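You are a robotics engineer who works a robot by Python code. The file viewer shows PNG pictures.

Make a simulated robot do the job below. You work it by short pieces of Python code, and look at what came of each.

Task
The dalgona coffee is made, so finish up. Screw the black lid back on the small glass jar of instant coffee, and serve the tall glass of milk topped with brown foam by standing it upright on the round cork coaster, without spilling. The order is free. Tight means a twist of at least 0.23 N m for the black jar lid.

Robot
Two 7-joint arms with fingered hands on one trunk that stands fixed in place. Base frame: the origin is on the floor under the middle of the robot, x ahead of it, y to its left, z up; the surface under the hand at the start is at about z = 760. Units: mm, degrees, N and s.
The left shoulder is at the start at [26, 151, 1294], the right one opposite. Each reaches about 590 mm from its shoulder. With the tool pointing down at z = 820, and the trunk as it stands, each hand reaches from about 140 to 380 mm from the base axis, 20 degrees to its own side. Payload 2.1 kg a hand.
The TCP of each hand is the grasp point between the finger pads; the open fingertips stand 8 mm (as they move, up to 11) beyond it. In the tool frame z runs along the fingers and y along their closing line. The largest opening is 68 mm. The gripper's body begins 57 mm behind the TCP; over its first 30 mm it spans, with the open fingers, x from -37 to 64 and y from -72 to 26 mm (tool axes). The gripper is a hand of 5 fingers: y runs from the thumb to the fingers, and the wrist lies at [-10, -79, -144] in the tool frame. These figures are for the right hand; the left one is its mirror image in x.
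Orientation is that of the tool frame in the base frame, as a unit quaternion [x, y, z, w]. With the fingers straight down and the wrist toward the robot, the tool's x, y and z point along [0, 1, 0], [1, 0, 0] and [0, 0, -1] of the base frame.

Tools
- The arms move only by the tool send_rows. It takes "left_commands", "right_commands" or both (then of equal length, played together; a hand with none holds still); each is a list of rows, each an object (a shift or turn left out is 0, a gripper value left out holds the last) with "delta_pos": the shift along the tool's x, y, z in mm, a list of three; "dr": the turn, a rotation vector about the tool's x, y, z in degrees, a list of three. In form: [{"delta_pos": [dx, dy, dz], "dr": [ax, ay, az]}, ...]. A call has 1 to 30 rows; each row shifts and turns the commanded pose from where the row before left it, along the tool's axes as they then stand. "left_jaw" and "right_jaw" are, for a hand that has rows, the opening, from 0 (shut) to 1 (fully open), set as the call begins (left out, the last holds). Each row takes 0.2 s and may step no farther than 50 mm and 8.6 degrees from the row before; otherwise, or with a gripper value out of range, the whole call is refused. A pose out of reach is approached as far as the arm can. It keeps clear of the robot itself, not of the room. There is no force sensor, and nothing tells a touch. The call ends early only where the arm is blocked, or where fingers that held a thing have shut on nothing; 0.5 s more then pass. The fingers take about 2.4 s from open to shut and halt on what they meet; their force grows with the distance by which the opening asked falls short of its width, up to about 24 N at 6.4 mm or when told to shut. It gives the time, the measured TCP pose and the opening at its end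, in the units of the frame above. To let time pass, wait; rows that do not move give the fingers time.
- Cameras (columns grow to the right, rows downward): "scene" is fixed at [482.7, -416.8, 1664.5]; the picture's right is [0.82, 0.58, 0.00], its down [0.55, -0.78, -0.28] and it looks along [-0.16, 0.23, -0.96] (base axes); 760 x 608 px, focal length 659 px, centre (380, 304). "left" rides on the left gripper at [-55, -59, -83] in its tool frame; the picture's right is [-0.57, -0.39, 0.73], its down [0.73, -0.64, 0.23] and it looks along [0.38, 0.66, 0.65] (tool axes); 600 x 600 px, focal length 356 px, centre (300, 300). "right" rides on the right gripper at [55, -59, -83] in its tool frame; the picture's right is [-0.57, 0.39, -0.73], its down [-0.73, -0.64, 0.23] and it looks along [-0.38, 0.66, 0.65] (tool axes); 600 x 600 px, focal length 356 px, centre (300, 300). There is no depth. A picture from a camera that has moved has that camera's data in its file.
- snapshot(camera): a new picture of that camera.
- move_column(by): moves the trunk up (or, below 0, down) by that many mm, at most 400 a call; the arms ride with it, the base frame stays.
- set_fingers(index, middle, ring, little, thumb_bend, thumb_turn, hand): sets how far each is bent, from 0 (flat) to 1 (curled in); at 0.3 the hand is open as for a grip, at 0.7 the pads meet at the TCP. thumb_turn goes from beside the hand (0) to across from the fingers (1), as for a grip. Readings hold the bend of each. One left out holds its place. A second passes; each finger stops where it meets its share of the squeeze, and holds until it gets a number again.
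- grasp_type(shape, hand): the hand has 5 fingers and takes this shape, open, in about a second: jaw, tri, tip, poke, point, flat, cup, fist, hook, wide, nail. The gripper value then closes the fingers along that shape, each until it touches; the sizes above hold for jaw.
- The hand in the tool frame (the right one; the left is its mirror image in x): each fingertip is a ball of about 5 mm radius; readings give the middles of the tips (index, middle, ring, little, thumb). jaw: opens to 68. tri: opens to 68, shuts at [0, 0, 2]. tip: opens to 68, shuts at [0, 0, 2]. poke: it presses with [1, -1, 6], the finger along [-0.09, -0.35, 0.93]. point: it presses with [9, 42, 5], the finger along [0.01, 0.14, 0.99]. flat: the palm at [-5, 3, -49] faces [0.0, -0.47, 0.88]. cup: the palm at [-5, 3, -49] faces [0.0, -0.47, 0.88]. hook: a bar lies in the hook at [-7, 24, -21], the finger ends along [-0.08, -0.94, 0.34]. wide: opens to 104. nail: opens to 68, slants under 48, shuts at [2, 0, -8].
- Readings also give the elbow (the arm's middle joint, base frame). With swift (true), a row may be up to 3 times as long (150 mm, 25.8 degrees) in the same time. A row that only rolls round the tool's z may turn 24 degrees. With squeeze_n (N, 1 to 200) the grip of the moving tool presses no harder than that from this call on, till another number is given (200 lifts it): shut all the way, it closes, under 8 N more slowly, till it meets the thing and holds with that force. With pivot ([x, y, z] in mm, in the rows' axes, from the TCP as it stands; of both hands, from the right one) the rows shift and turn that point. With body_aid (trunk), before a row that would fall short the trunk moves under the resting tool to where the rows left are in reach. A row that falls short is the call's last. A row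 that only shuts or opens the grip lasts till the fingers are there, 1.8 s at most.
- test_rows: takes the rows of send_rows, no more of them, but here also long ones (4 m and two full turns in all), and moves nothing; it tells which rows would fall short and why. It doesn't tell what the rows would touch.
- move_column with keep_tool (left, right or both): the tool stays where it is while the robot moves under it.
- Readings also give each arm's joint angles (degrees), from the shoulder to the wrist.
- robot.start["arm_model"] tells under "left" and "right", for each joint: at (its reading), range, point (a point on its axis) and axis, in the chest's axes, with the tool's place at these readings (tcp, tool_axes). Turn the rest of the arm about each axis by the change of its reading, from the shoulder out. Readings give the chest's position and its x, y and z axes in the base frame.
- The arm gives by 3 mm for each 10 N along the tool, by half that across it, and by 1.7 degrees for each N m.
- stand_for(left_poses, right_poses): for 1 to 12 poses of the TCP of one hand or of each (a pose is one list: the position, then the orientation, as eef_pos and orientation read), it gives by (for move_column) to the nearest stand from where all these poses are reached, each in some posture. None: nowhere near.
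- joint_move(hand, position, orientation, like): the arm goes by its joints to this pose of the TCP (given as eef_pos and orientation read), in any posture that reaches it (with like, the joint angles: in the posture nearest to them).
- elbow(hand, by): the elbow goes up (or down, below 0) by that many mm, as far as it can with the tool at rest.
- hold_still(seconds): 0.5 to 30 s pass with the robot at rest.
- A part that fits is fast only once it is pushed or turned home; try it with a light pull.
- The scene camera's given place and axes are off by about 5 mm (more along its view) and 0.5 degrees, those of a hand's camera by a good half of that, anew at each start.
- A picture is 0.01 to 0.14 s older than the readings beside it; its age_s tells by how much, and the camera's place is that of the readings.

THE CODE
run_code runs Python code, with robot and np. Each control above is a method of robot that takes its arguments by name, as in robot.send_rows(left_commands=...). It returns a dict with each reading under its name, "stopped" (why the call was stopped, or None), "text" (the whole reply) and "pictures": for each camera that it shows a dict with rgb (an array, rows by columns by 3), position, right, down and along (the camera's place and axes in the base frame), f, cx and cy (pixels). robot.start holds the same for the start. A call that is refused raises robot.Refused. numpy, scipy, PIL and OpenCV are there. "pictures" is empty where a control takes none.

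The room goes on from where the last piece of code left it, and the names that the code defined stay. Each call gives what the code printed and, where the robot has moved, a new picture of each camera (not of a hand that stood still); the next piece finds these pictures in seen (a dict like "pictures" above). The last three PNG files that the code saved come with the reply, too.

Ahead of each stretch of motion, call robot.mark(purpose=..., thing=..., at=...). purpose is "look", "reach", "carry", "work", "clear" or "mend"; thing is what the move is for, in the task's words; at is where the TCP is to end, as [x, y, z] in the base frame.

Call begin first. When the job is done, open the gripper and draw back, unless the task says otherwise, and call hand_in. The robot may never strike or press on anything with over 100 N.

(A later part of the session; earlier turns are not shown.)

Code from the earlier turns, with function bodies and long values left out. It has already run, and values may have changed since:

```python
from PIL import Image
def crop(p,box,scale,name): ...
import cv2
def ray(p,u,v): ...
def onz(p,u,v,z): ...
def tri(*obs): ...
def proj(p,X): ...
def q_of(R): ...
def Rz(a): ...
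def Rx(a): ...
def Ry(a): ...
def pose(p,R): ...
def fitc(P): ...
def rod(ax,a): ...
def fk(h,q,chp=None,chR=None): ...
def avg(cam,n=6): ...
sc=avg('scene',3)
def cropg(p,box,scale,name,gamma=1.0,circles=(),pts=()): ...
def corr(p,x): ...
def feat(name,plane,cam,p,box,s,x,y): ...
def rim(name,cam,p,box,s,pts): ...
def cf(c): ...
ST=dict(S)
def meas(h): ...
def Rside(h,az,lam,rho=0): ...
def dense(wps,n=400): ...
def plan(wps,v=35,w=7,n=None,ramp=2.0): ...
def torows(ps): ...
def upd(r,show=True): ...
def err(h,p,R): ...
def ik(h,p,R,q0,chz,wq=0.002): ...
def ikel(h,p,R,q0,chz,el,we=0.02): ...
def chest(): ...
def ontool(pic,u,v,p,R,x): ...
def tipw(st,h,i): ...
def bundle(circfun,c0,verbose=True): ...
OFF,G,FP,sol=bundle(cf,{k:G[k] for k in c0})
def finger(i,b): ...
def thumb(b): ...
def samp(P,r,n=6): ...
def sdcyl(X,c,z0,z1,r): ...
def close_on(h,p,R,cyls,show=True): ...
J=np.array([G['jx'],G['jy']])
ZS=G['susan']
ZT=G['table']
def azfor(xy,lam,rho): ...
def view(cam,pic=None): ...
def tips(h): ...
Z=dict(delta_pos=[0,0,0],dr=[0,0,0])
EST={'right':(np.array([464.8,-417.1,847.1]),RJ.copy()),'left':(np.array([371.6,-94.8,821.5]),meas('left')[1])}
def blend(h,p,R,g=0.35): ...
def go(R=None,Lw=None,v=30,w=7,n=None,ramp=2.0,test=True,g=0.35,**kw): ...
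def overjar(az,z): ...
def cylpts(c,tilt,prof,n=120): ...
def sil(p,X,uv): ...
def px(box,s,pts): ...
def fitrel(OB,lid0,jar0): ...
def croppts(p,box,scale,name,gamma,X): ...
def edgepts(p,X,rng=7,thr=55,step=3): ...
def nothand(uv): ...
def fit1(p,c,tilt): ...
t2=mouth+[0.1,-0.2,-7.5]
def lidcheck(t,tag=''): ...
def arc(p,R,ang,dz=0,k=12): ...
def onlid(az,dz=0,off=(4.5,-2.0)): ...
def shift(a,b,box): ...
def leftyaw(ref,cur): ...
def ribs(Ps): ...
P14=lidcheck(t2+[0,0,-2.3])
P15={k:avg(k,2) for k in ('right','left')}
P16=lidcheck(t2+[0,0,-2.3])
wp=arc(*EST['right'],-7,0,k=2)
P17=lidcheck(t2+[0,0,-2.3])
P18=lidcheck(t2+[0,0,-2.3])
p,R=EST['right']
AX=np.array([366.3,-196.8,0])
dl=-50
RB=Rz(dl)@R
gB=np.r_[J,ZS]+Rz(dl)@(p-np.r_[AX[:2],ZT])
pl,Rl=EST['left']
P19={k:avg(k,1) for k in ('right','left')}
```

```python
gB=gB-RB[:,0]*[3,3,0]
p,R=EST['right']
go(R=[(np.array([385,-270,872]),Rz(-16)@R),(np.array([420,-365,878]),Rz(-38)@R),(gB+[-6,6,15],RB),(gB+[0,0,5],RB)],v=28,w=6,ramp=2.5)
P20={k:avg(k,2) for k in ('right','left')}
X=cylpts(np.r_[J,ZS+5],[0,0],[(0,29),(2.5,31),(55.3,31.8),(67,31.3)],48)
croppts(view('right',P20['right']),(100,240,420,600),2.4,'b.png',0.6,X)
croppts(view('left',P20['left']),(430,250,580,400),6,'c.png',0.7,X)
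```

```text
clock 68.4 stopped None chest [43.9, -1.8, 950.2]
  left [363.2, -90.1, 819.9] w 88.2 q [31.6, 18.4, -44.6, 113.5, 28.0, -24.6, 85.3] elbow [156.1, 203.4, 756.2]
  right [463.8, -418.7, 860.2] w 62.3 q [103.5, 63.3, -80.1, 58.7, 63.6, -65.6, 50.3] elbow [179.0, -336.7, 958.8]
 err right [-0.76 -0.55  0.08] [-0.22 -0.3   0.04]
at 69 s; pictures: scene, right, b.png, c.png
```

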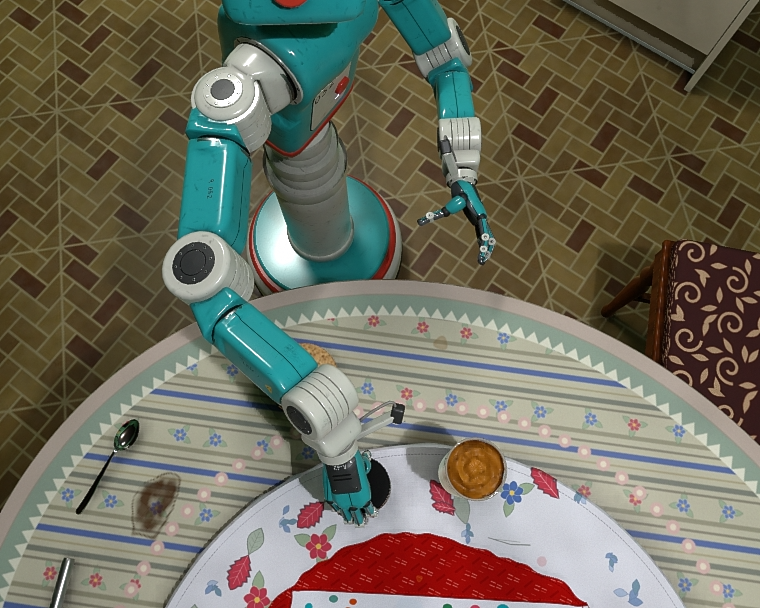

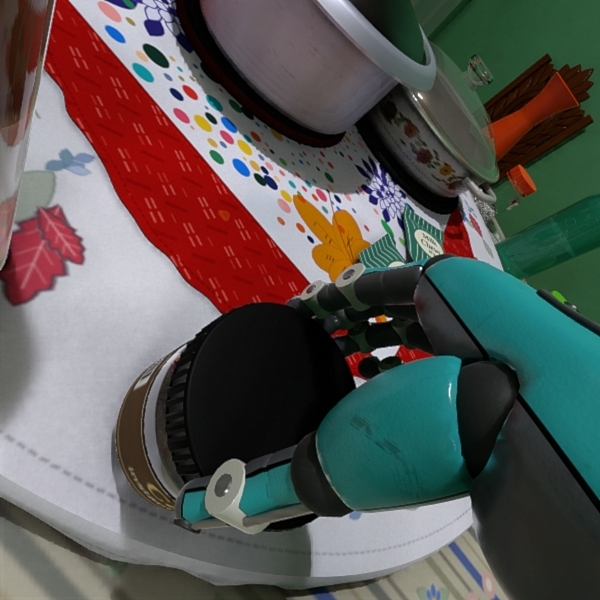

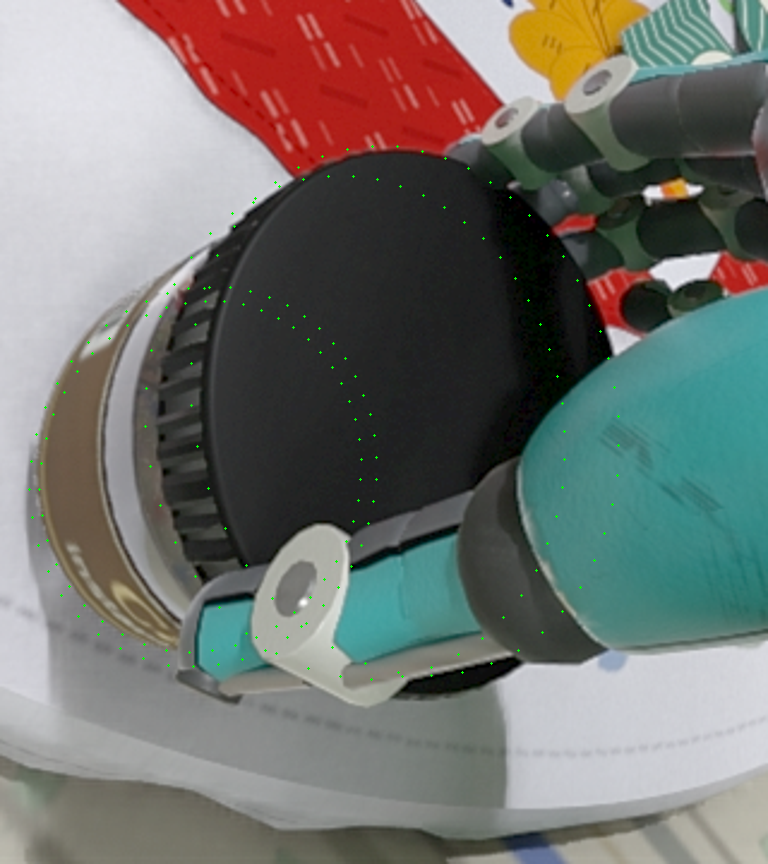

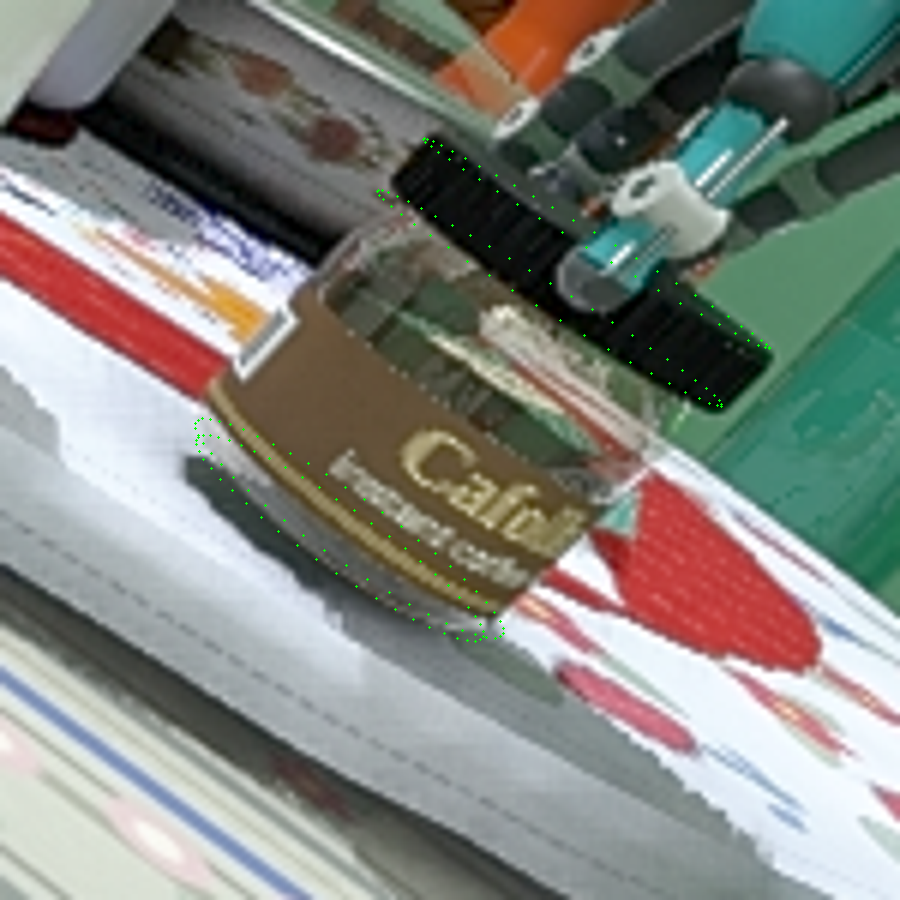

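```python
p,R=EST['right']
go(R=[(p+[0,0,-6],R)],n=3,ramp=1.5)
Gc=np.array([G['gx'],G['gy']]);aG=-12
RG=Rside('right',aG,86,4);gG=np.r_[Gc,ZS+86]+Rz(aG)@[5,2,0]
close_on('right',np.array([5,2,86.]),Rside('right',0,86,4),[((0,0),0,143,32)])
p,R=EST['right']
wpG=[(p+[-1,2,22],Rside('right',39,15,3)),(np.array([452,-378,903.]),Rside('right',16,46,4)),(np.array([468,-322,898.]),Rside('right',-8,79,4)),(gG-RG[:,2]*48+[0,0,7],RG),(gG,RG)]
a=plan([EST['right']]+wpG,v=22,w=7.5,ramp=2.5);print(len(a),robot.test_rows(right_commands=[Z]+torows(a))['text'])
def handpts(b=.17,tb=0):
    s=np.concatenate([samp(*finger(i,b)) for i in range(4)]+[samp(*thumb(tb))])
    return np.r_[s,[[55,-59,-83,12],[62,-70,-94,14],[-10,-35,-85,26],[-10,-79,-144,45],[-10,-55,-112,38],[-26,0,-68,12],[0,0,-68,14]]]
HP=handpts()
for pp,RR in a:
    X=HP[:,:3]@RR.T+pp
    print(pp.round(),'jar %.0f glass %.0f'%((sdcyl(X,J,ZS,ZS+67,32)-HP[:,3]).min(),(sdcyl(X,Gc,ZS,ZS+143,33)-HP[:,3]).min()))
croppts(view('left'),(430,250,580,400),6,'c.png',0.7,cylpts(np.r_[J,ZS],[0,0],[(0,29),(67,31.3)],48))
```

```text
clock 69.6 stopped None chest [43.7, -1.5, 950.3]
  left [363.2, -90.1, 819.9] w 88.2 q [31.6, 18.4, -44.6, 113.5, 28.0, -24.6, 85.3] elbow [156.1, 203.4, 756.2]
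  right [464.6, -420.2, 856.7] w 62.3 q [102.6, 63.4, -80.1, 58.6, 63.6, -64.7, 50.4] elbow [178.8, -334.6, 957.7]
 err right [ 0.3  -1.86  2.55] [-0.15 -0.19  0.02]
I b0.28 link1.5 az-105 h94.8 low87.7 | M b0.30 link2.3 az-88 h82.0 low76.5 | R b0.31 link2.8 az-84 h70.7 low64.8 | L b0.30 link2.8 az-105 h61.5 low53.2 | T b0.14 link2.2 az129 h86.1 low77.8
19 every row is in reach
right fingertips at the last pose, as now bent (base frame): [[554.0, -362.0, 879.0], [552.0, -364.0, 868.0], [549.0, -364.0, 858.0], [540.0, -361.0, 848.0], [566.0, -298.0, 870.0]]
[ 464. -419.  855.] jar 7 glass 56
[ 464. -419.  859.] jar 10 glass 58
[ 464. -418.  873.] jar 19 glass 64
[ 462. -414.  884.] jar 30 glass 75
[ 459. -408.  892.] jar 38 glass 84
[ 456. -399.  897.] jar 39 glass 82
[ 454. -390.  901.] jar 41 glass 79
[ 452. -380.  903.] jar 40 glass 77
[ 452. -370.  903.] jar 37 glass 74
[ 454. -357.  902.] jar 34 glass 71
[ 456. -343.  902.] jar 30 glass 70
[ 460. -331.  900.] jar 29 glass 69
[ 465. -323.  899.] jar 28 glass 65
[ 477. -322.  895.] jar 21 glass 54
[ 498. -323.  888.] jar 15 glass 38
[ 519. -324.  882.] jar 19 glass 24
[ 539. -328.  877.] jar 26 glass 14
[ 551. -332.  875.] jar 32 glass 5
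[ 555. -333.  874.] jar 34 glass 2
at 70 s; pictures: scene, right, c.png
```

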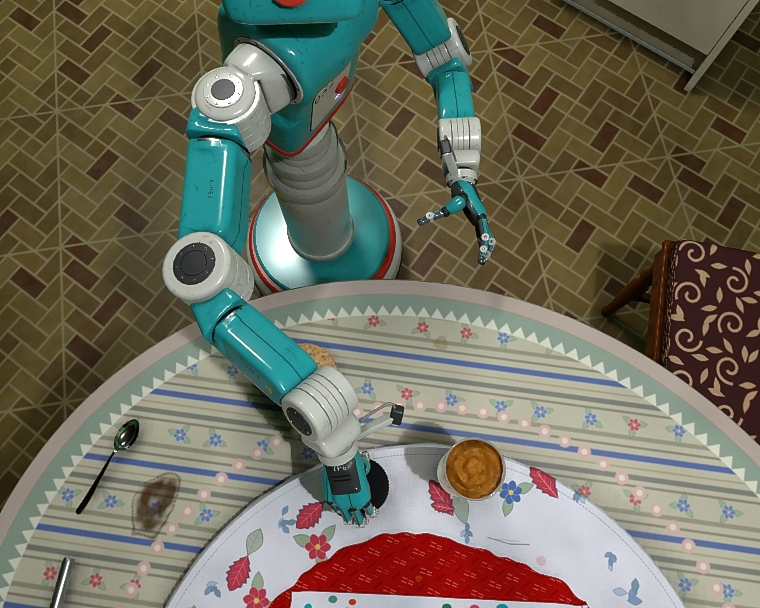

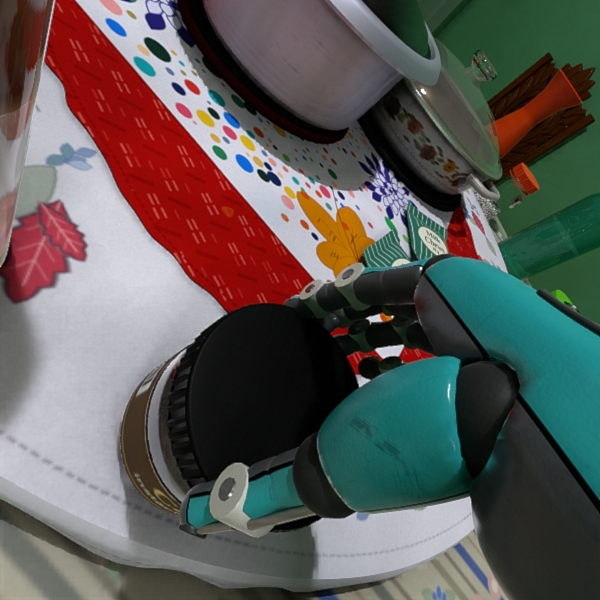

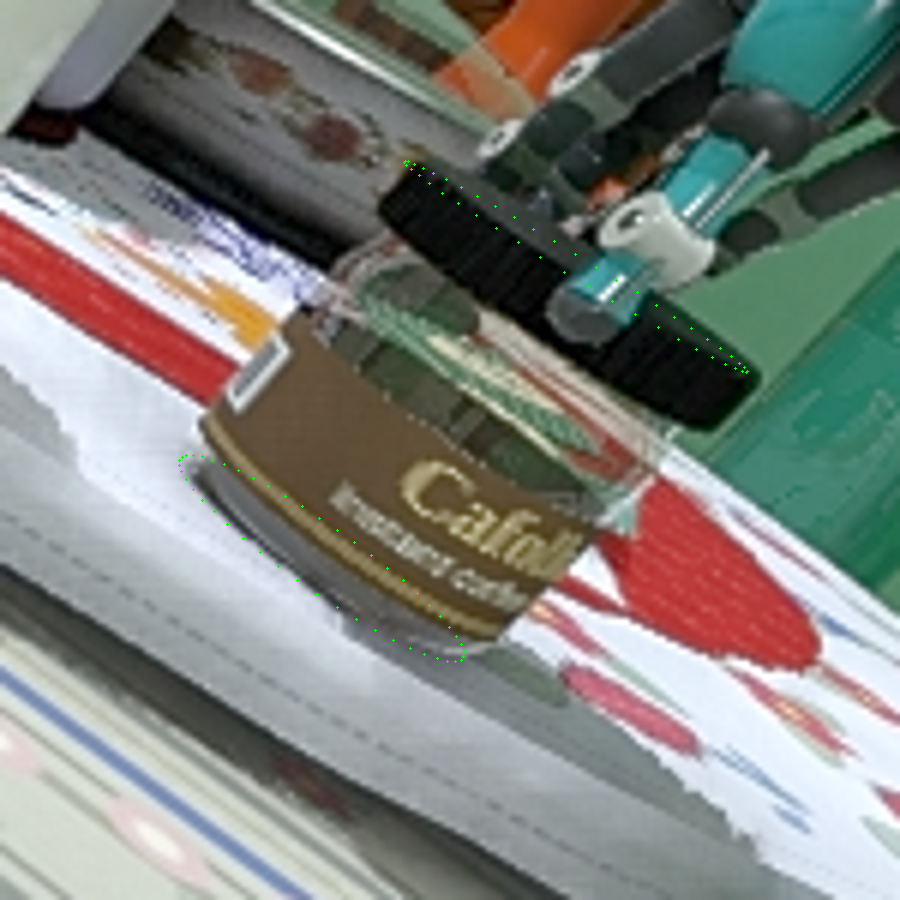

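```python
gG=np.r_[Gc,ZS+86]+Rz(aG)@[3.5,2.5,0]
robot.mark(purpose='clear',thing='closed jar of instant coffee',at=EST['right'][0].tolist())
r=upd(robot.send_rows(right_commands=[Z],right_jaw=0.88),False);blend('right',*EST['right'])
p,R=EST['right']
wpG=[(p+[-1,2,22],Rside('right',39,15,3)),(np.array([452,-378,903.]),Rside('right',16,46,4)),(np.array([468,-320,899.]),Rside('right',-8,79,4)),(gG-RG[:,2]*48+[0,2,9],RG),(gG,RG)]
robot.mark(purpose='reach',thing='tall glass of milk topped with brown foam',at=gG.tolist())
go(R=wpG,v=22,w=7.5,ramp=2.5)
P21={k:avg(k,2) for k in ('scene','left')}
cropg(view('scene',P21['scene']),(380,380,540,540),6,'a.png',0.8,circles=[cf(G)['glasstop'],(Gc[0],Gc[1],ZS+86,32)],pts=tips('right'))
cropg(view('left',P21['left']),(340,120,600,400),3.5,'c.png',0.8,circles=[cf(G)['glasstop'],cf(G)['glassbot']])
```

```text
clock 74.8 stopped None chest [44.5, -1.5, 950.2]
  left [363.2, -90.0, 819.6] w 88.2 q [31.5, 18.2, -44.6, 113.5, 27.8, -24.7, 85.2] elbow [153.3, 200.8, 756.4]
  right [555.1, -331.4, 873.5] w 92.2 q [70.8, 37.8, -55.1, 65.0, -24.8, -68.6, 169.9] elbow [224.2, -268.1, 868.9]
 err right [ 1.39  1.13 -0.76] [ 0.04  0.47 -0.07]
at 75 s; pictures: scene, right, a.png, c.png
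```

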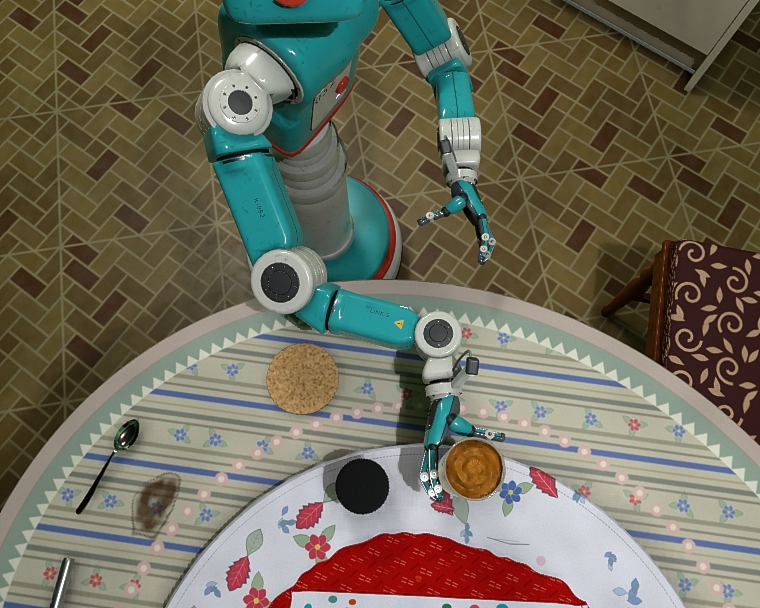

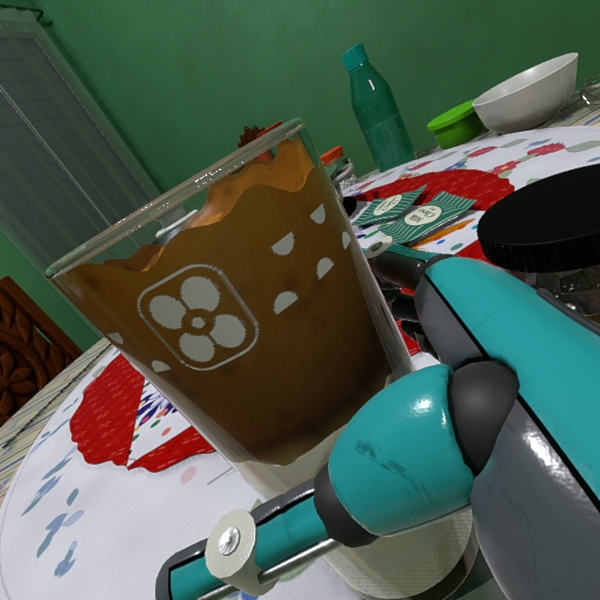

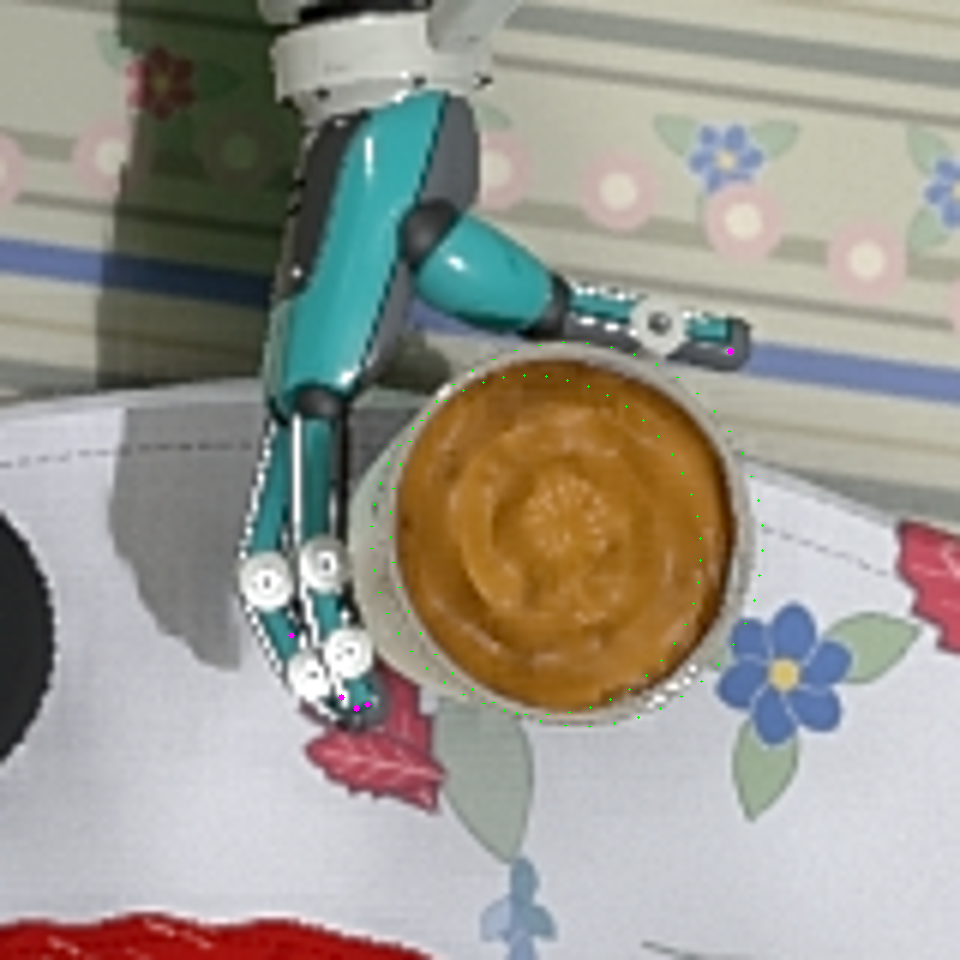

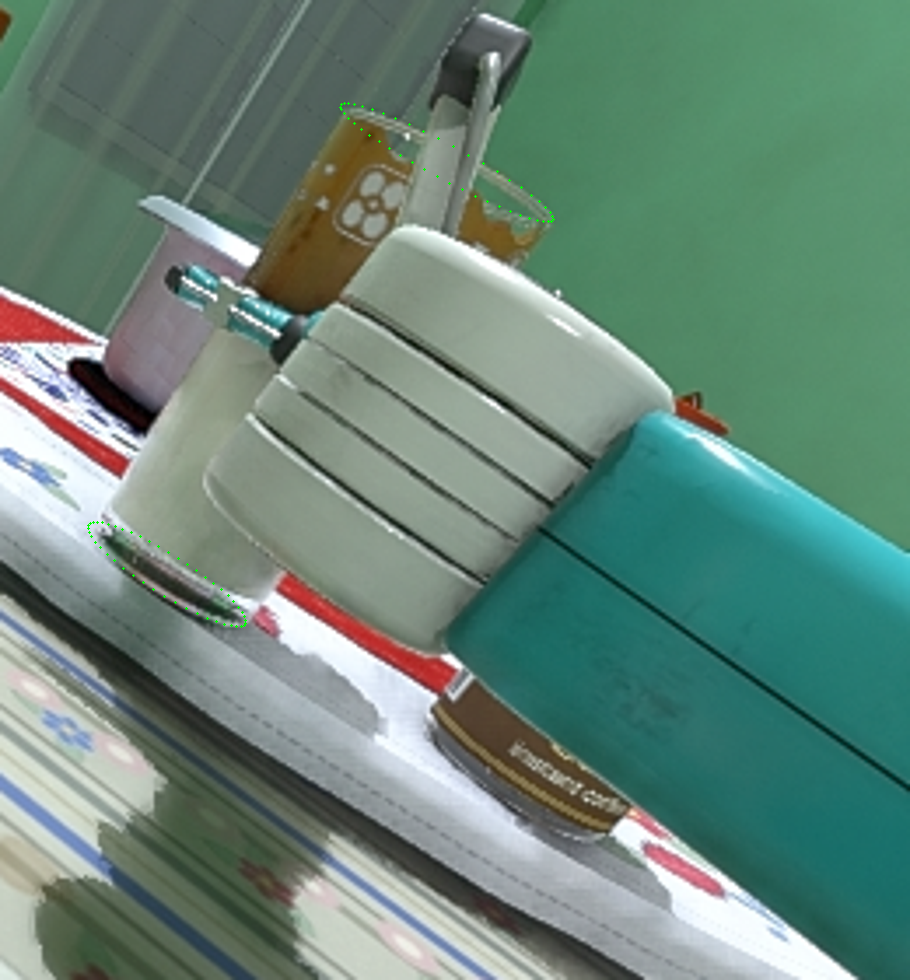

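```python
print('glass shift px',shift(sc,P21['scene'],(452,448,500,495)),'susan',shift(sc,P21['scene'],(480,520,640,600)))
s21=view('scene',P21['scene'])
def coaster(s,c=(303,378)):
    a=s['rgb'].astype(float);m_=(a[...,0]-a[...,2]>42)&(a[...,0]-a[...,1]>12)
    m_=cv2.morphologyEx(m_.astype(np.uint8),cv2.MORPH_CLOSE,np.ones((3,3)))
    n,lab=cv2.connectedComponents(m_);k=lab[c[1],c[0]]
    cn=max(cv2.findContours((lab==k).astype(np.uint8),cv2.RETR_EXTERNAL,cv2.CHAIN_APPROX_NONE)[0],key=len)[:,0]
    x,f=fitc(np.array([onz(s,u+.5,v+.5,G['cz']) for u,v in cn]));print(x,f.std());return x[:2]
Cc=coaster(s21);ZC=G['cz']
p,R=EST['right'];rel=p-np.r_[Gc,ZS]
def gl(xy,z,d): return (np.r_[xy,z]+Rz(d)@rel,Rz(d)@R)
for dd in (22,32,42):
    wpC=[gl(Gc+[-3,2],ZS+14,0),gl([462,-296],ZS+24,dd*.3),gl([370,-312],ZS+16,dd*.7),gl(Cc+[4,3],ZC+17,dd),gl(Cc,ZC,dd)]
    a=plan([EST['right']]+wpC,v=16,w=4,ramp=4);print(dd,len(a),robot.test_rows(right_commands=torows(a))['text'])
    HPc=handpts(.3,.2)
    print('jar clearance',[int(min((sdcyl(HPc[:,:3]@RR.T+pp,J+[-1,-3],ZS,ZS+67,32)-HPc[:,3]).min(),np.linalg.norm(pp[:2]-J)-66)) for pp,RR in a])
cropg(view('left',P21['left']),(480,400,600,600),4,'c.png',0.8,circles=[(Cc[0],Cc[1],ZC,49.8),(Cc[0],Cc[1],ZT,49.8)])
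```

```text
glass shift px [-1.54 -0.24] susan [-0.85 -0.6 ]
[ 303.87 -354.43   48.99] 0.6020811688511439
22 24 every row is in reach
right fingertips at the last pose, as now bent (base frame): [[312.0, -401.0, 857.0], [311.0, -403.0, 846.0], [308.0, -403.0, 836.0], [294.0, -404.0, 825.0], [293.0, -302.0, 846.0]]
jar clearance [42, 42, 42, 42, 43, 45, 48, 51, 55, 58, 58, 59, 61, 64, 68, 73, 78, 83, 87, 93, 98, 99, 100, 100]
32 24 every row is in reach
right fingertips at the last pose, as now bent (base frame): [[319.0, -399.0, 857.0], [319.0, -401.0, 846.0], [317.0, -401.0, 835.0], [302.0, -405.0, 825.0], [284.0, -305.0, 846.0]]
jar clearance [42, 42, 42, 42, 43, 44, 48, 51, 54, 57, 57, 58, 60, 63, 68, 74, 79, 83, 88, 94, 98, 100, 101, 101]
42 24 every row is in reach
right fingertips at the last pose, as now bent (base frame): [[327.0, -395.0, 857.0], [327.0, -397.0, 846.0], [324.0, -399.0, 835.0], [311.0, -405.0, 825.0], [276.0, -309.0, 846.0]]
jar clearance [42, 42, 42, 42, 42, 44, 47, 50, 53, 56, 57, 58, 59, 62, 66, 72, 77, 82, 88, 93, 97, 99, 99, 99]
at 75 s; pictures: scene, c.png
```

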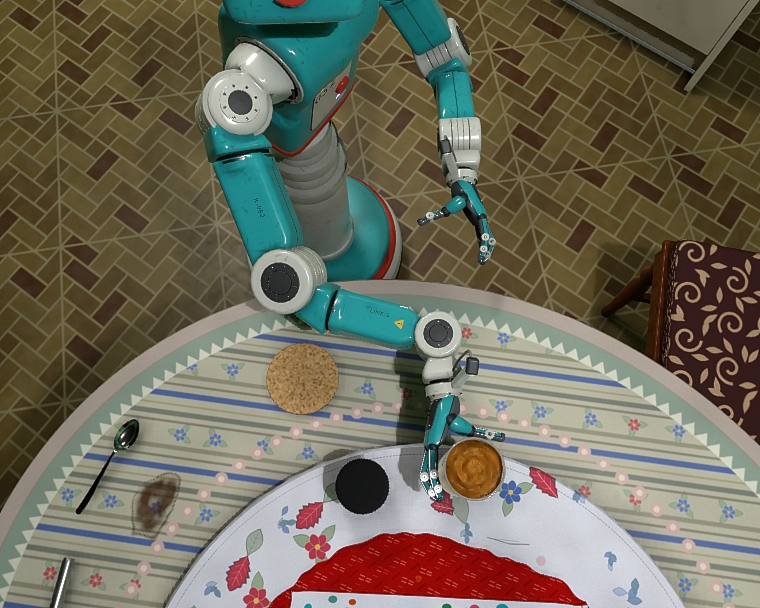

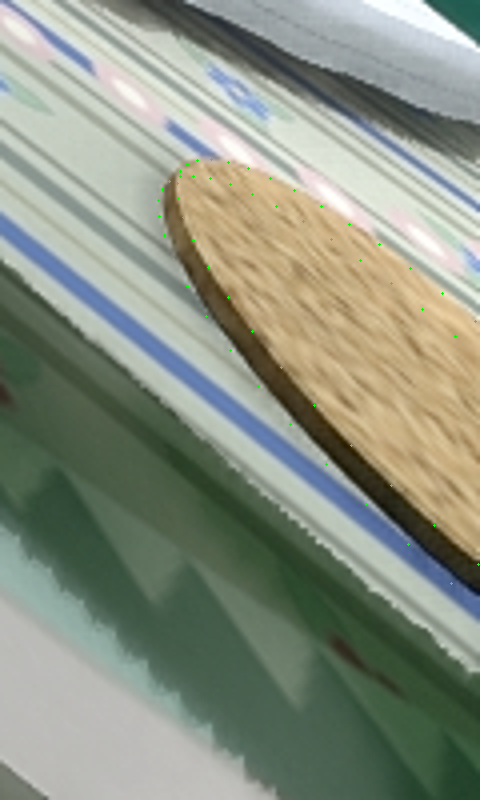

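```python
Gc=Gc+[-1.5,-0.8]
r=upd(robot.send_rows(right_commands=[Z],right_jaw=0.35,squeeze_n=200));err('right',*EST['right']);blend('right',*EST['right'])
print(ST['right_bend'],ST['right_fingertips'])
def gcirc(xy,z): return [(xy[0],xy[1],z+143,33.6),(xy[0],xy[1],z,29.9)]
P22={k:avg(k,2) for k in ('scene','left','right')}
print('glass shift px',shift(P21['scene'],P22['scene'],(452,448,500,495)))
cropg(view('scene',P22['scene']),(380,380,540,540),6,'a.png',0.8,circles=gcirc(Gc,ZS),pts=tips('right'))
cropg(view('left',P22['left']),(340,120,600,400),3.5,'c.png',0.8,circles=gcirc(Gc,ZS))
```

```text
clock 76.4 stopped None chest [44.3, -1.4, 950.2]
  left [363.2, -90.0, 820.0] w 88.2 q [31.5, 18.2, -44.6, 113.5, 27.9, -24.7, 85.3] elbow [153.3, 200.8, 756.4]
  right [555.1, -331.0, 873.9] w 58.7 q [70.9, 37.7, -55.2, 64.9, -24.9, -68.6, 169.9] elbow [224.2, -268.1, 868.9]
 err right [ 0.9   1.13 -0.1 ] [0.09 0.05 0.05]
[0.36, 0.38, 0.39, 0.44, 0.36, 0.98] [[3.4, 32.7, 2.1], [-8.2, 32.2, 3.6], [-18.1, 31.0, -0.6], [-28.0, 27.7, -8.7], [0.1, -33.3, 2.0]]
glass shift px [9.13 2.65]
at 76 s; pictures: scene, right, a.png, c.png
```

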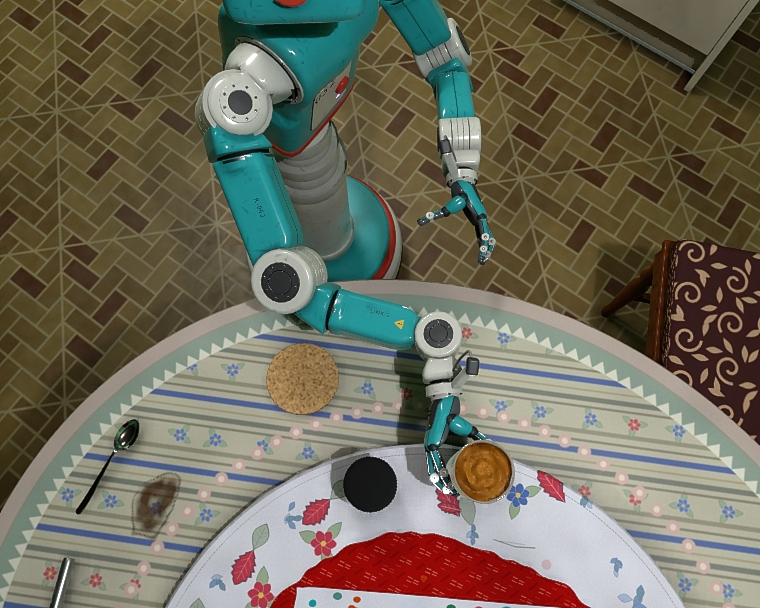

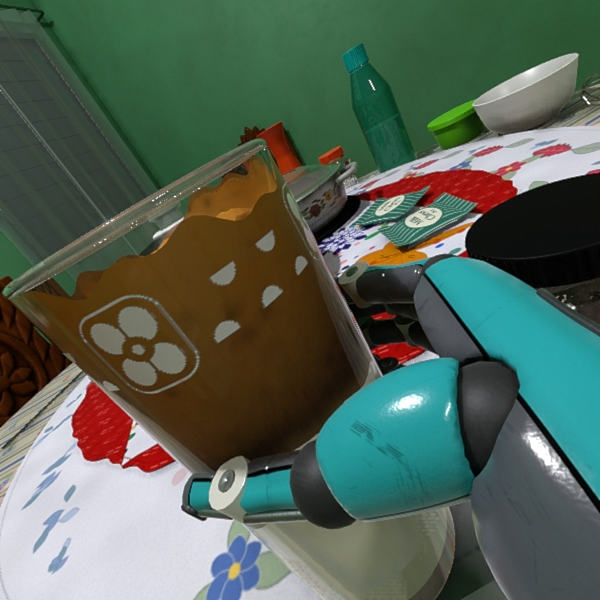

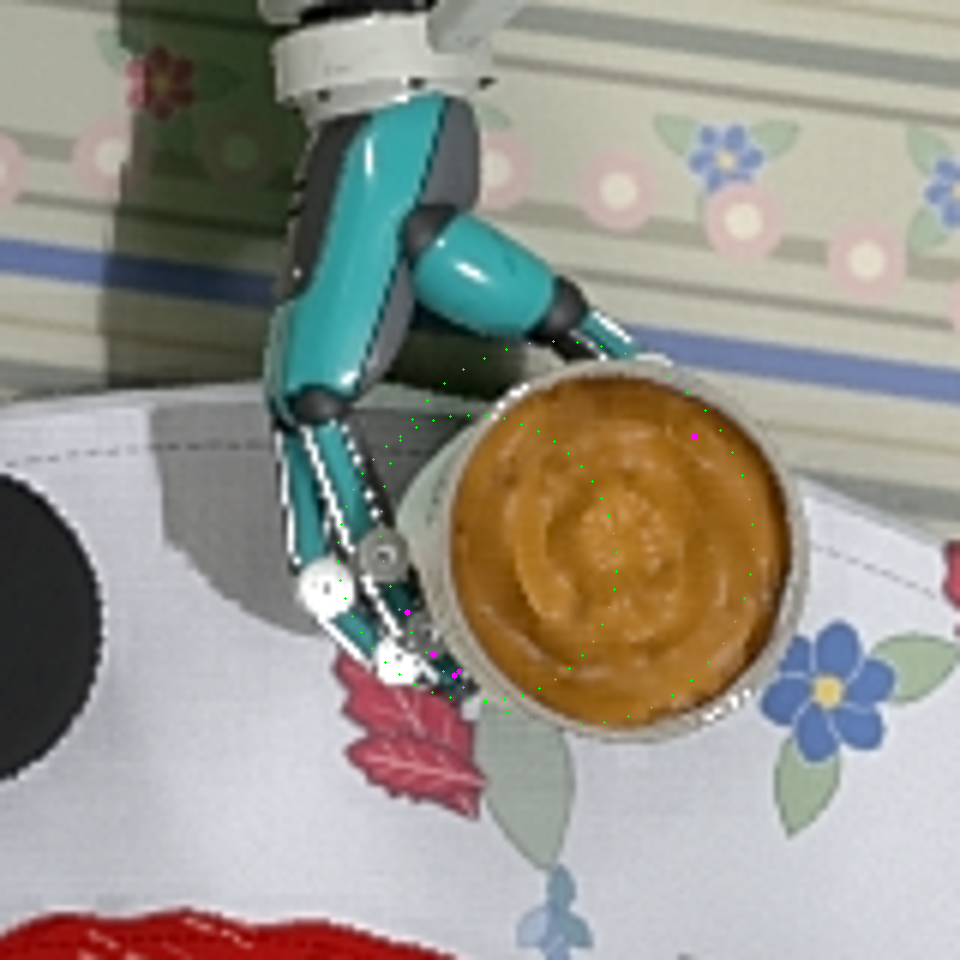

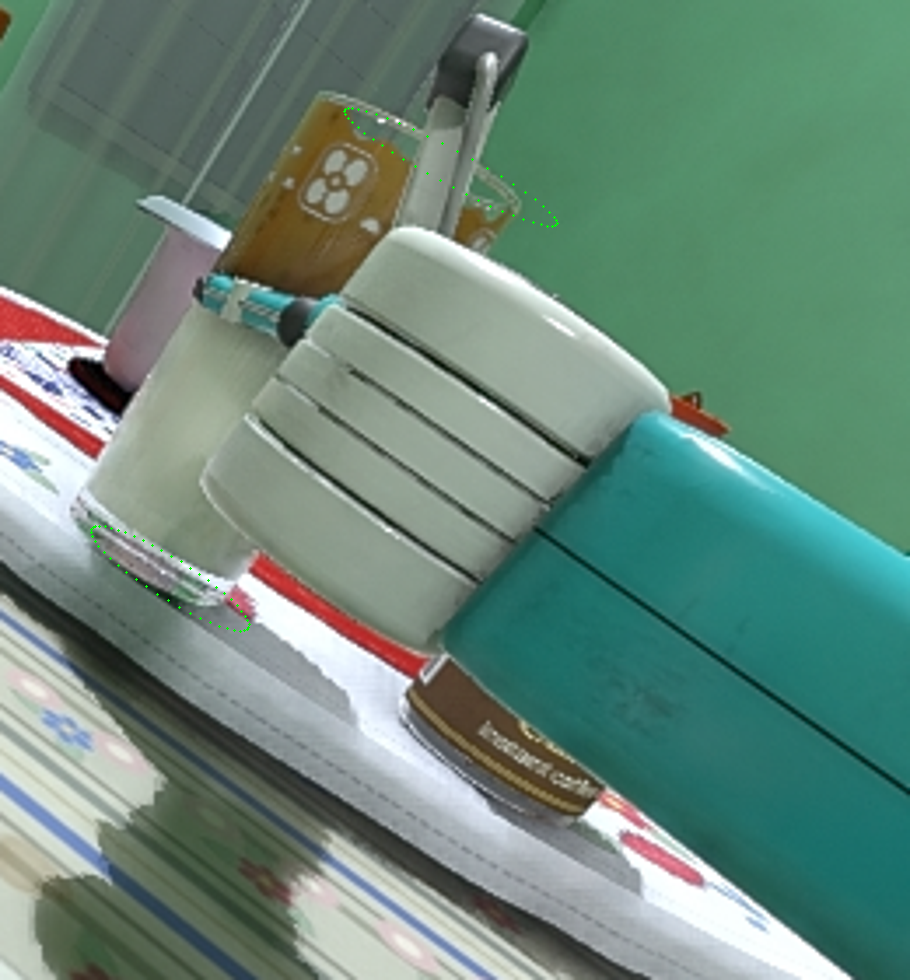

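```python
s22=view('scene',P22['scene'])
Gc=np.mean([onz(s22,380+x/6,380+y/6,ZS+142)[:2] for x,y in [(620,353),(808,548),(622,743),(436,548)]],0);print(Gc)
p,R=EST['right'];rel=p-np.r_[Gc,ZS];print(R.T@(-rel+[0,0,rel[2]]))
dd=32
robot.mark(purpose='carry',thing='tall glass of milk topped with brown foam',at=gl(Cc,ZC,dd)[0].tolist())
go(R=[gl(Gc+[-1,1],ZS+13,0)],n=5,ramp=2.5)
print(ST['right_bend'],ST['right_fingertips'])
P23={k:avg(k,2) for k in ('scene','left','right')}
print('glass shift in hand px',shift(P22['right'],P23['right'],(70,285,210,400)))
cropg(view('scene',P23['scene']),(380,380,540,540),6,'a.png',0.8,circles=gcirc(Gc+[-1,1],ZS+13),pts=tips('right'))
cropg(view('left',P23['left']),(340,120,600,400),3.5,'c.png',0.8,circles=gcirc(Gc+[-1,1],ZS+13))
```

```text
[ 558.09 -331.57]
[ 0.32 -0.91  3.45]
clock 77.8 stopped None chest [45.8, -0.6, 950.6]
  left [363.4, -90.1, 819.9] w 88.2 q [31.4, 18.3, -44.5, 113.9, 27.8, -24.9, 85.3] elbow [154.9, 201.0, 754.2]
  right [553.4, -332.5, 885.6] w 58.7 q [67.5, 36.1, -44.6, 67.9, -28.3, -67.8, 162.5] elbow [227.1, -263.1, 861.8]
 err right [-0.11 -1.76 -1.36] [0.08 0.2  0.19]
[0.36, 0.38, 0.39, 0.43, 0.35, 0.99] [[3.4, 32.7, 2.1], [-8.2, 32.2, 3.6], [-19.0, 31.1, -0.5], [-28.0, 27.7, -8.7], [-1.6, -34.2, 1.8]]
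glass shift in hand px [0.08 4.35]
at 78 s; pictures: scene, right, a.png, c.png
```

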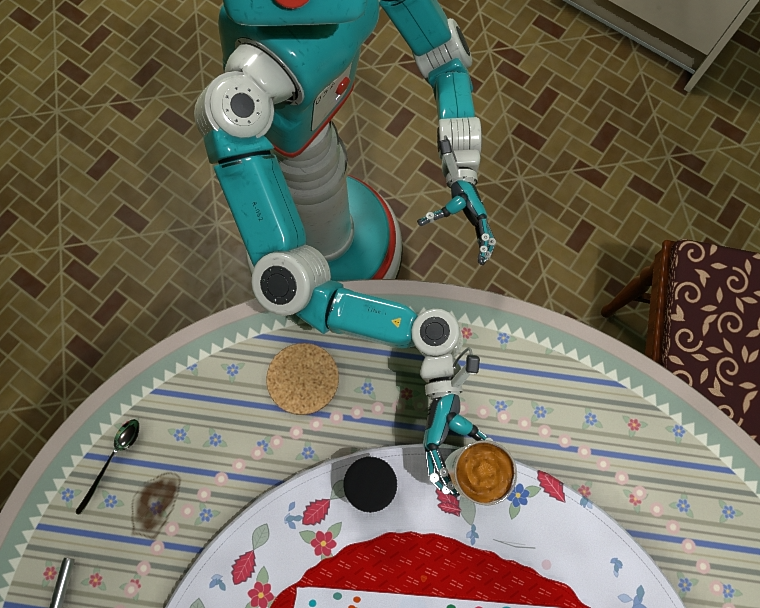

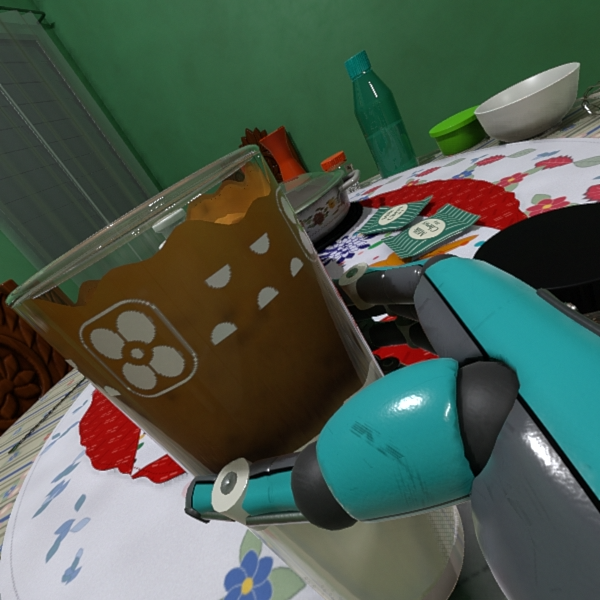

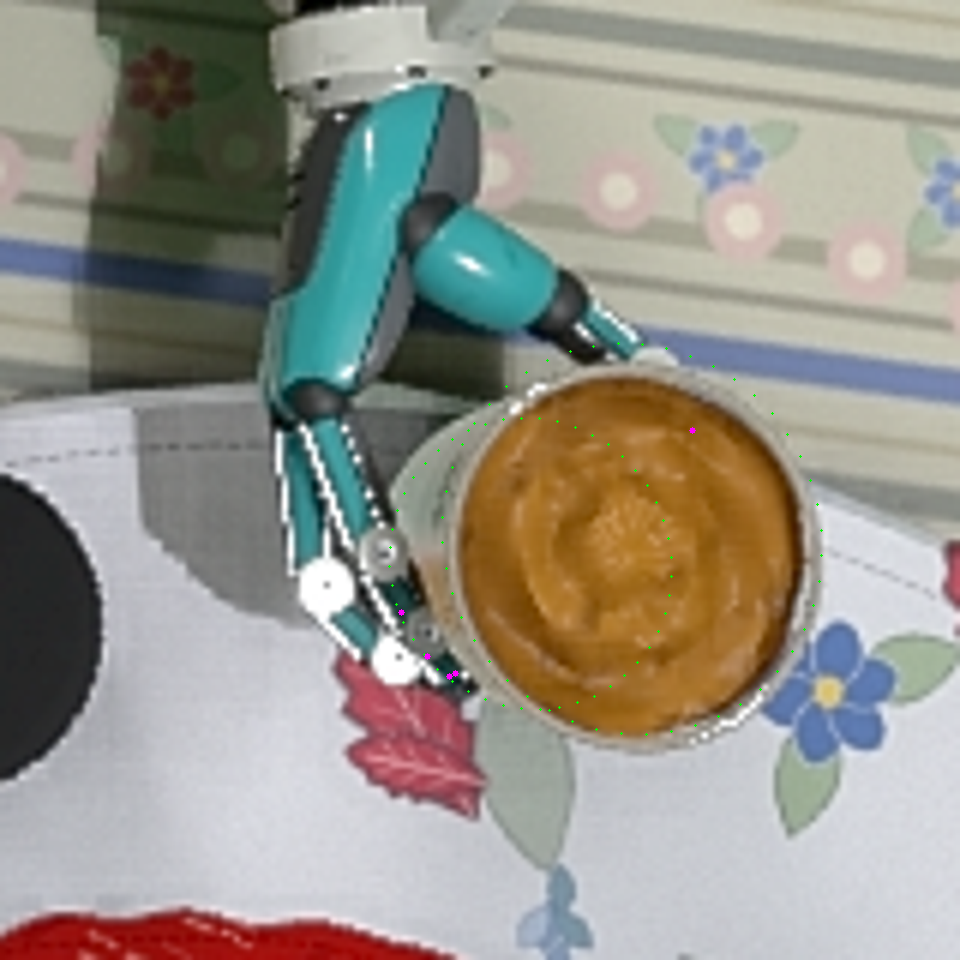

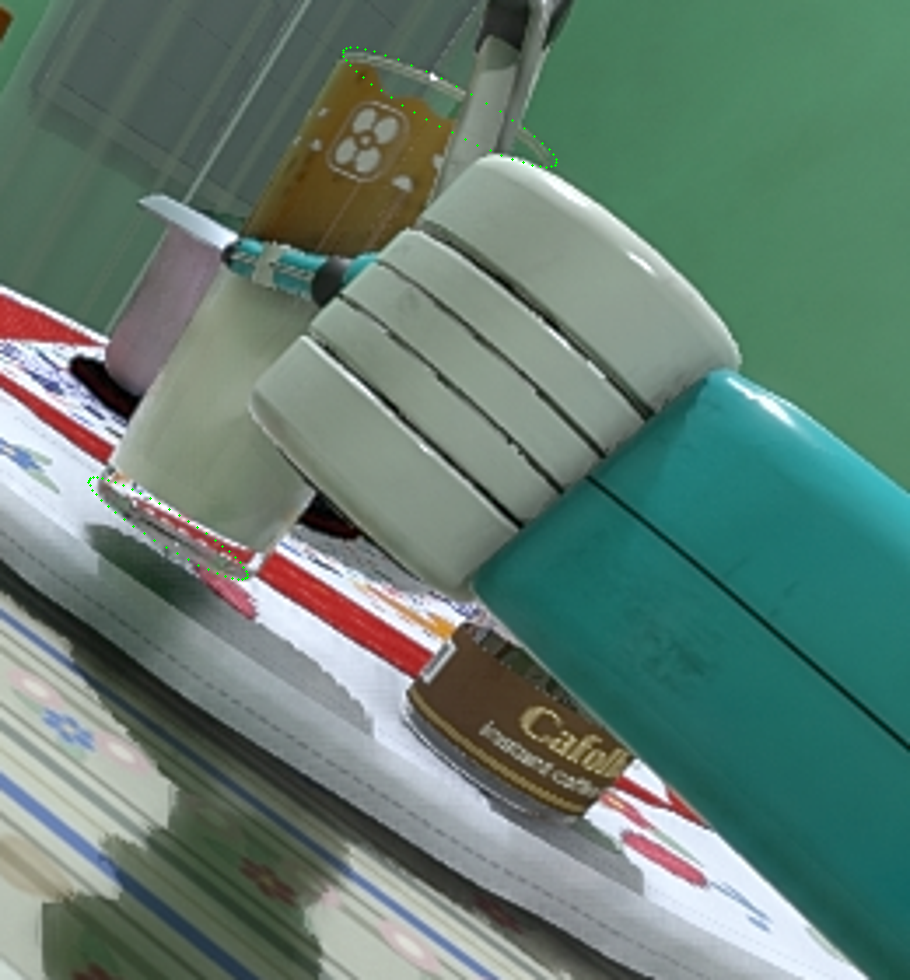

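```python
upd(robot.hold_still(seconds=0.8),False)
c_=shift(P23['right'],avg('right',2),(70,285,210,400));print('creep px',c_)
if np.abs(c_).max()<0.5:
    J2=J+[7,5]
    wpC=[gl([470,-298],ZS+22,dd*.3),gl([372,-314],ZS+15,dd*.7),gl(Cc+[6,4],ZC+21,dd),gl(Cc,ZC+9,dd)]
    go(R=wpC,v=16,w=4,ramp=4.5)
    print(ST['right_bend'])
    P24={k:avg(k,2) for k in ('scene','left','right')}
    print('glass shift in hand px',shift(P23['right'],P24['right'],(70,285,210,400)))
    cs=gcirc(Cc,ZC+9)+[(Cc[0],Cc[1],ZC,49.8)]
    cropg(view('scene',P24['scene']),(200,270,360,430),6,'a.png',0.8,circles=cs)
    cropg(view('left',P24['left']),(440,260,600,580),3,'c.png',0.8,circles=cs)
```

```text
creep px [1.22 4.08]
at 79 s; pictures: scene
```

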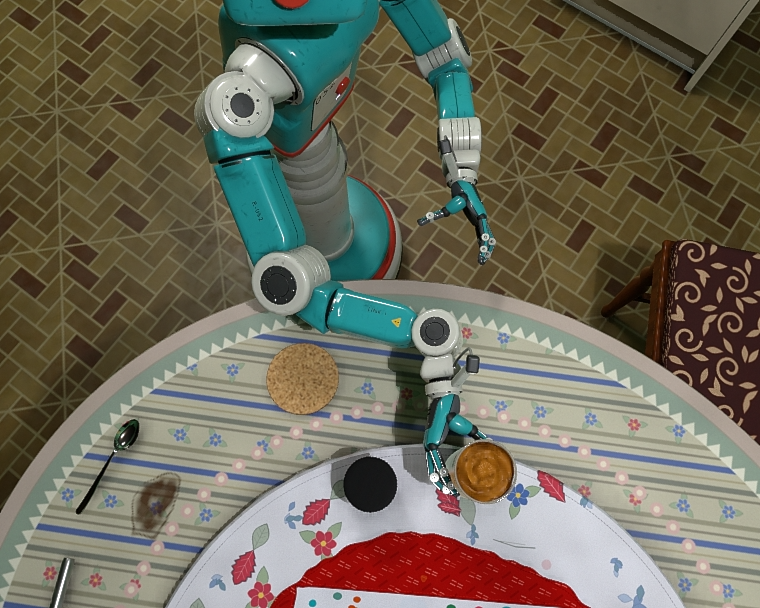

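```python
rr=robot.snapshot(camera='right');pa=rr['pictures']['right'];print(rr['text'][:200])
print('since lift',shift(P23['right'],pa,(70,285,210,400)),shift(P23['right'],pa,(200,230,300,350)),ST['right_bend'],ST['right_gripper_width'])
Image.fromarray(np.hstack([P23['right']['rgb'],pa['rgb']])).save('a.png')
cropg(view('left'),(340,120,600,400),3.5,'c.png',0.8,circles=gcirc(Gc+[-1,1],ZS+13))
```

```text
taken
since lift [1.23 4.08] [2.43 3.52] [0.36, 0.38, 0.39, 0.43, 0.35, 0.99] 58.7
at 79 s; pictures: a.png, c.png
```

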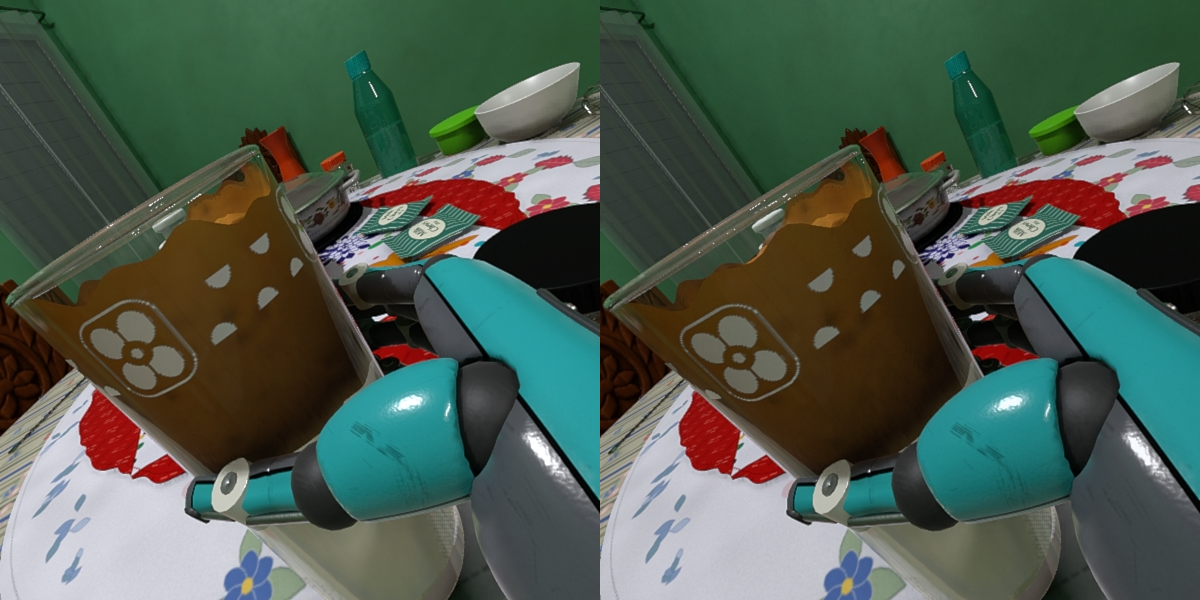

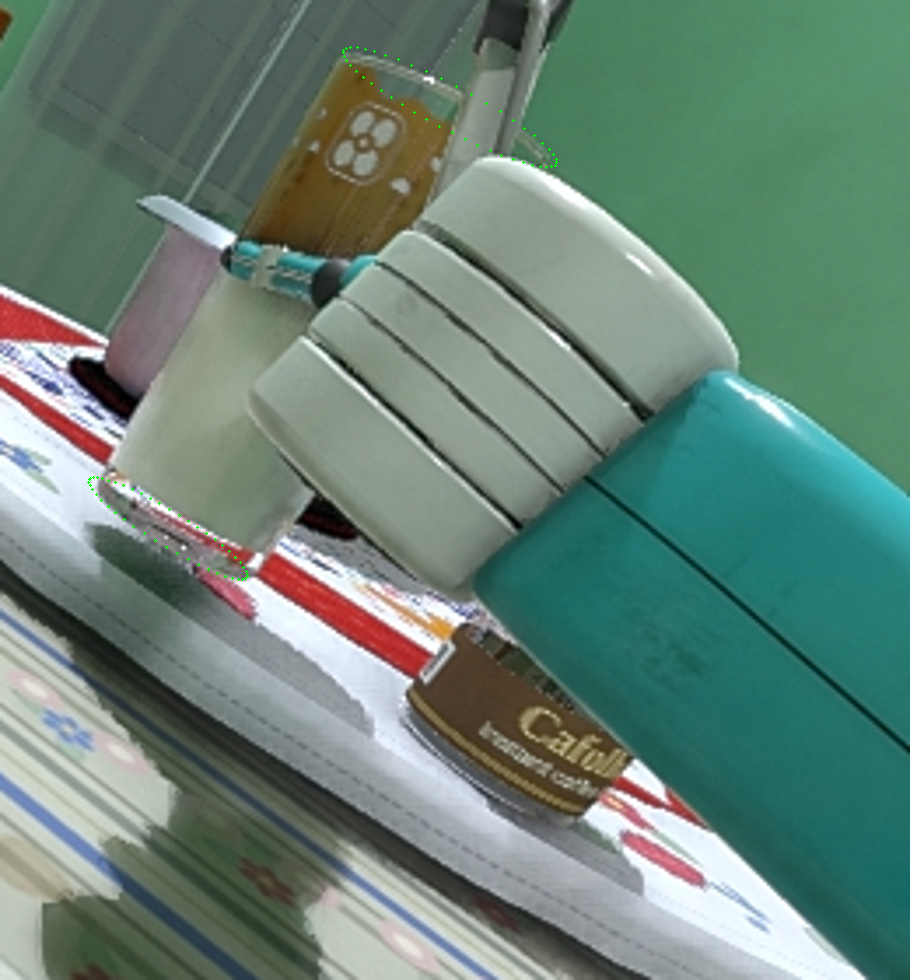

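```python
wpC=[gl([470,-298],ZS+23,dd*.3),gl([372,-314],ZS+16,dd*.7),gl(Cc+[6,4],ZC+23,dd),gl(Cc+[1,1],ZC+11,dd)]
go(R=wpC,v=16,w=4,ramp=4.5)
print(ST['right_bend'])
P24={k:avg(k,1) for k in ('scene','left','right')}
print('glass shift in hand px',shift(pa,P24['right'],(70,285,210,400)))
cs=gcirc(Cc,ZC+9)+[(Cc[0],Cc[1],ZC,49.8)]
cropg(view('scene',P24['scene']),(200,270,360,430),6,'a.png',0.8,circles=cs)
cropg(view('left',P24['left']),(440,260,600,580),3,'c.png',0.8,circles=cs)
```

```text
clock 84.2 stopped None chest [43.2, -1.8, 949.4]
  left [363.1, -90.2, 819.9] w 88.2 q [31.8, 18.4, -44.6, 113.3, 28.2, -24.6, 85.3] elbow [156.5, 205.0, 755.4]
  right [301.8, -355.0, 860.1] w 58.6 q [-43.1, 36.2, 51.2, 133.6, 3.7, -18.0, 138.5] elbow [-63.1, -294.7, 836.2]
 err right [-0.13  0.47 -1.36] [ 0.05 -0.1  -0.2 ]
[0.35, 0.38, 0.39, 0.44, 0.35, 0.98]
glass shift in hand px [-3.36 -4.5 ]
at 84 s; pictures: scene, right, a.png, c.png
```

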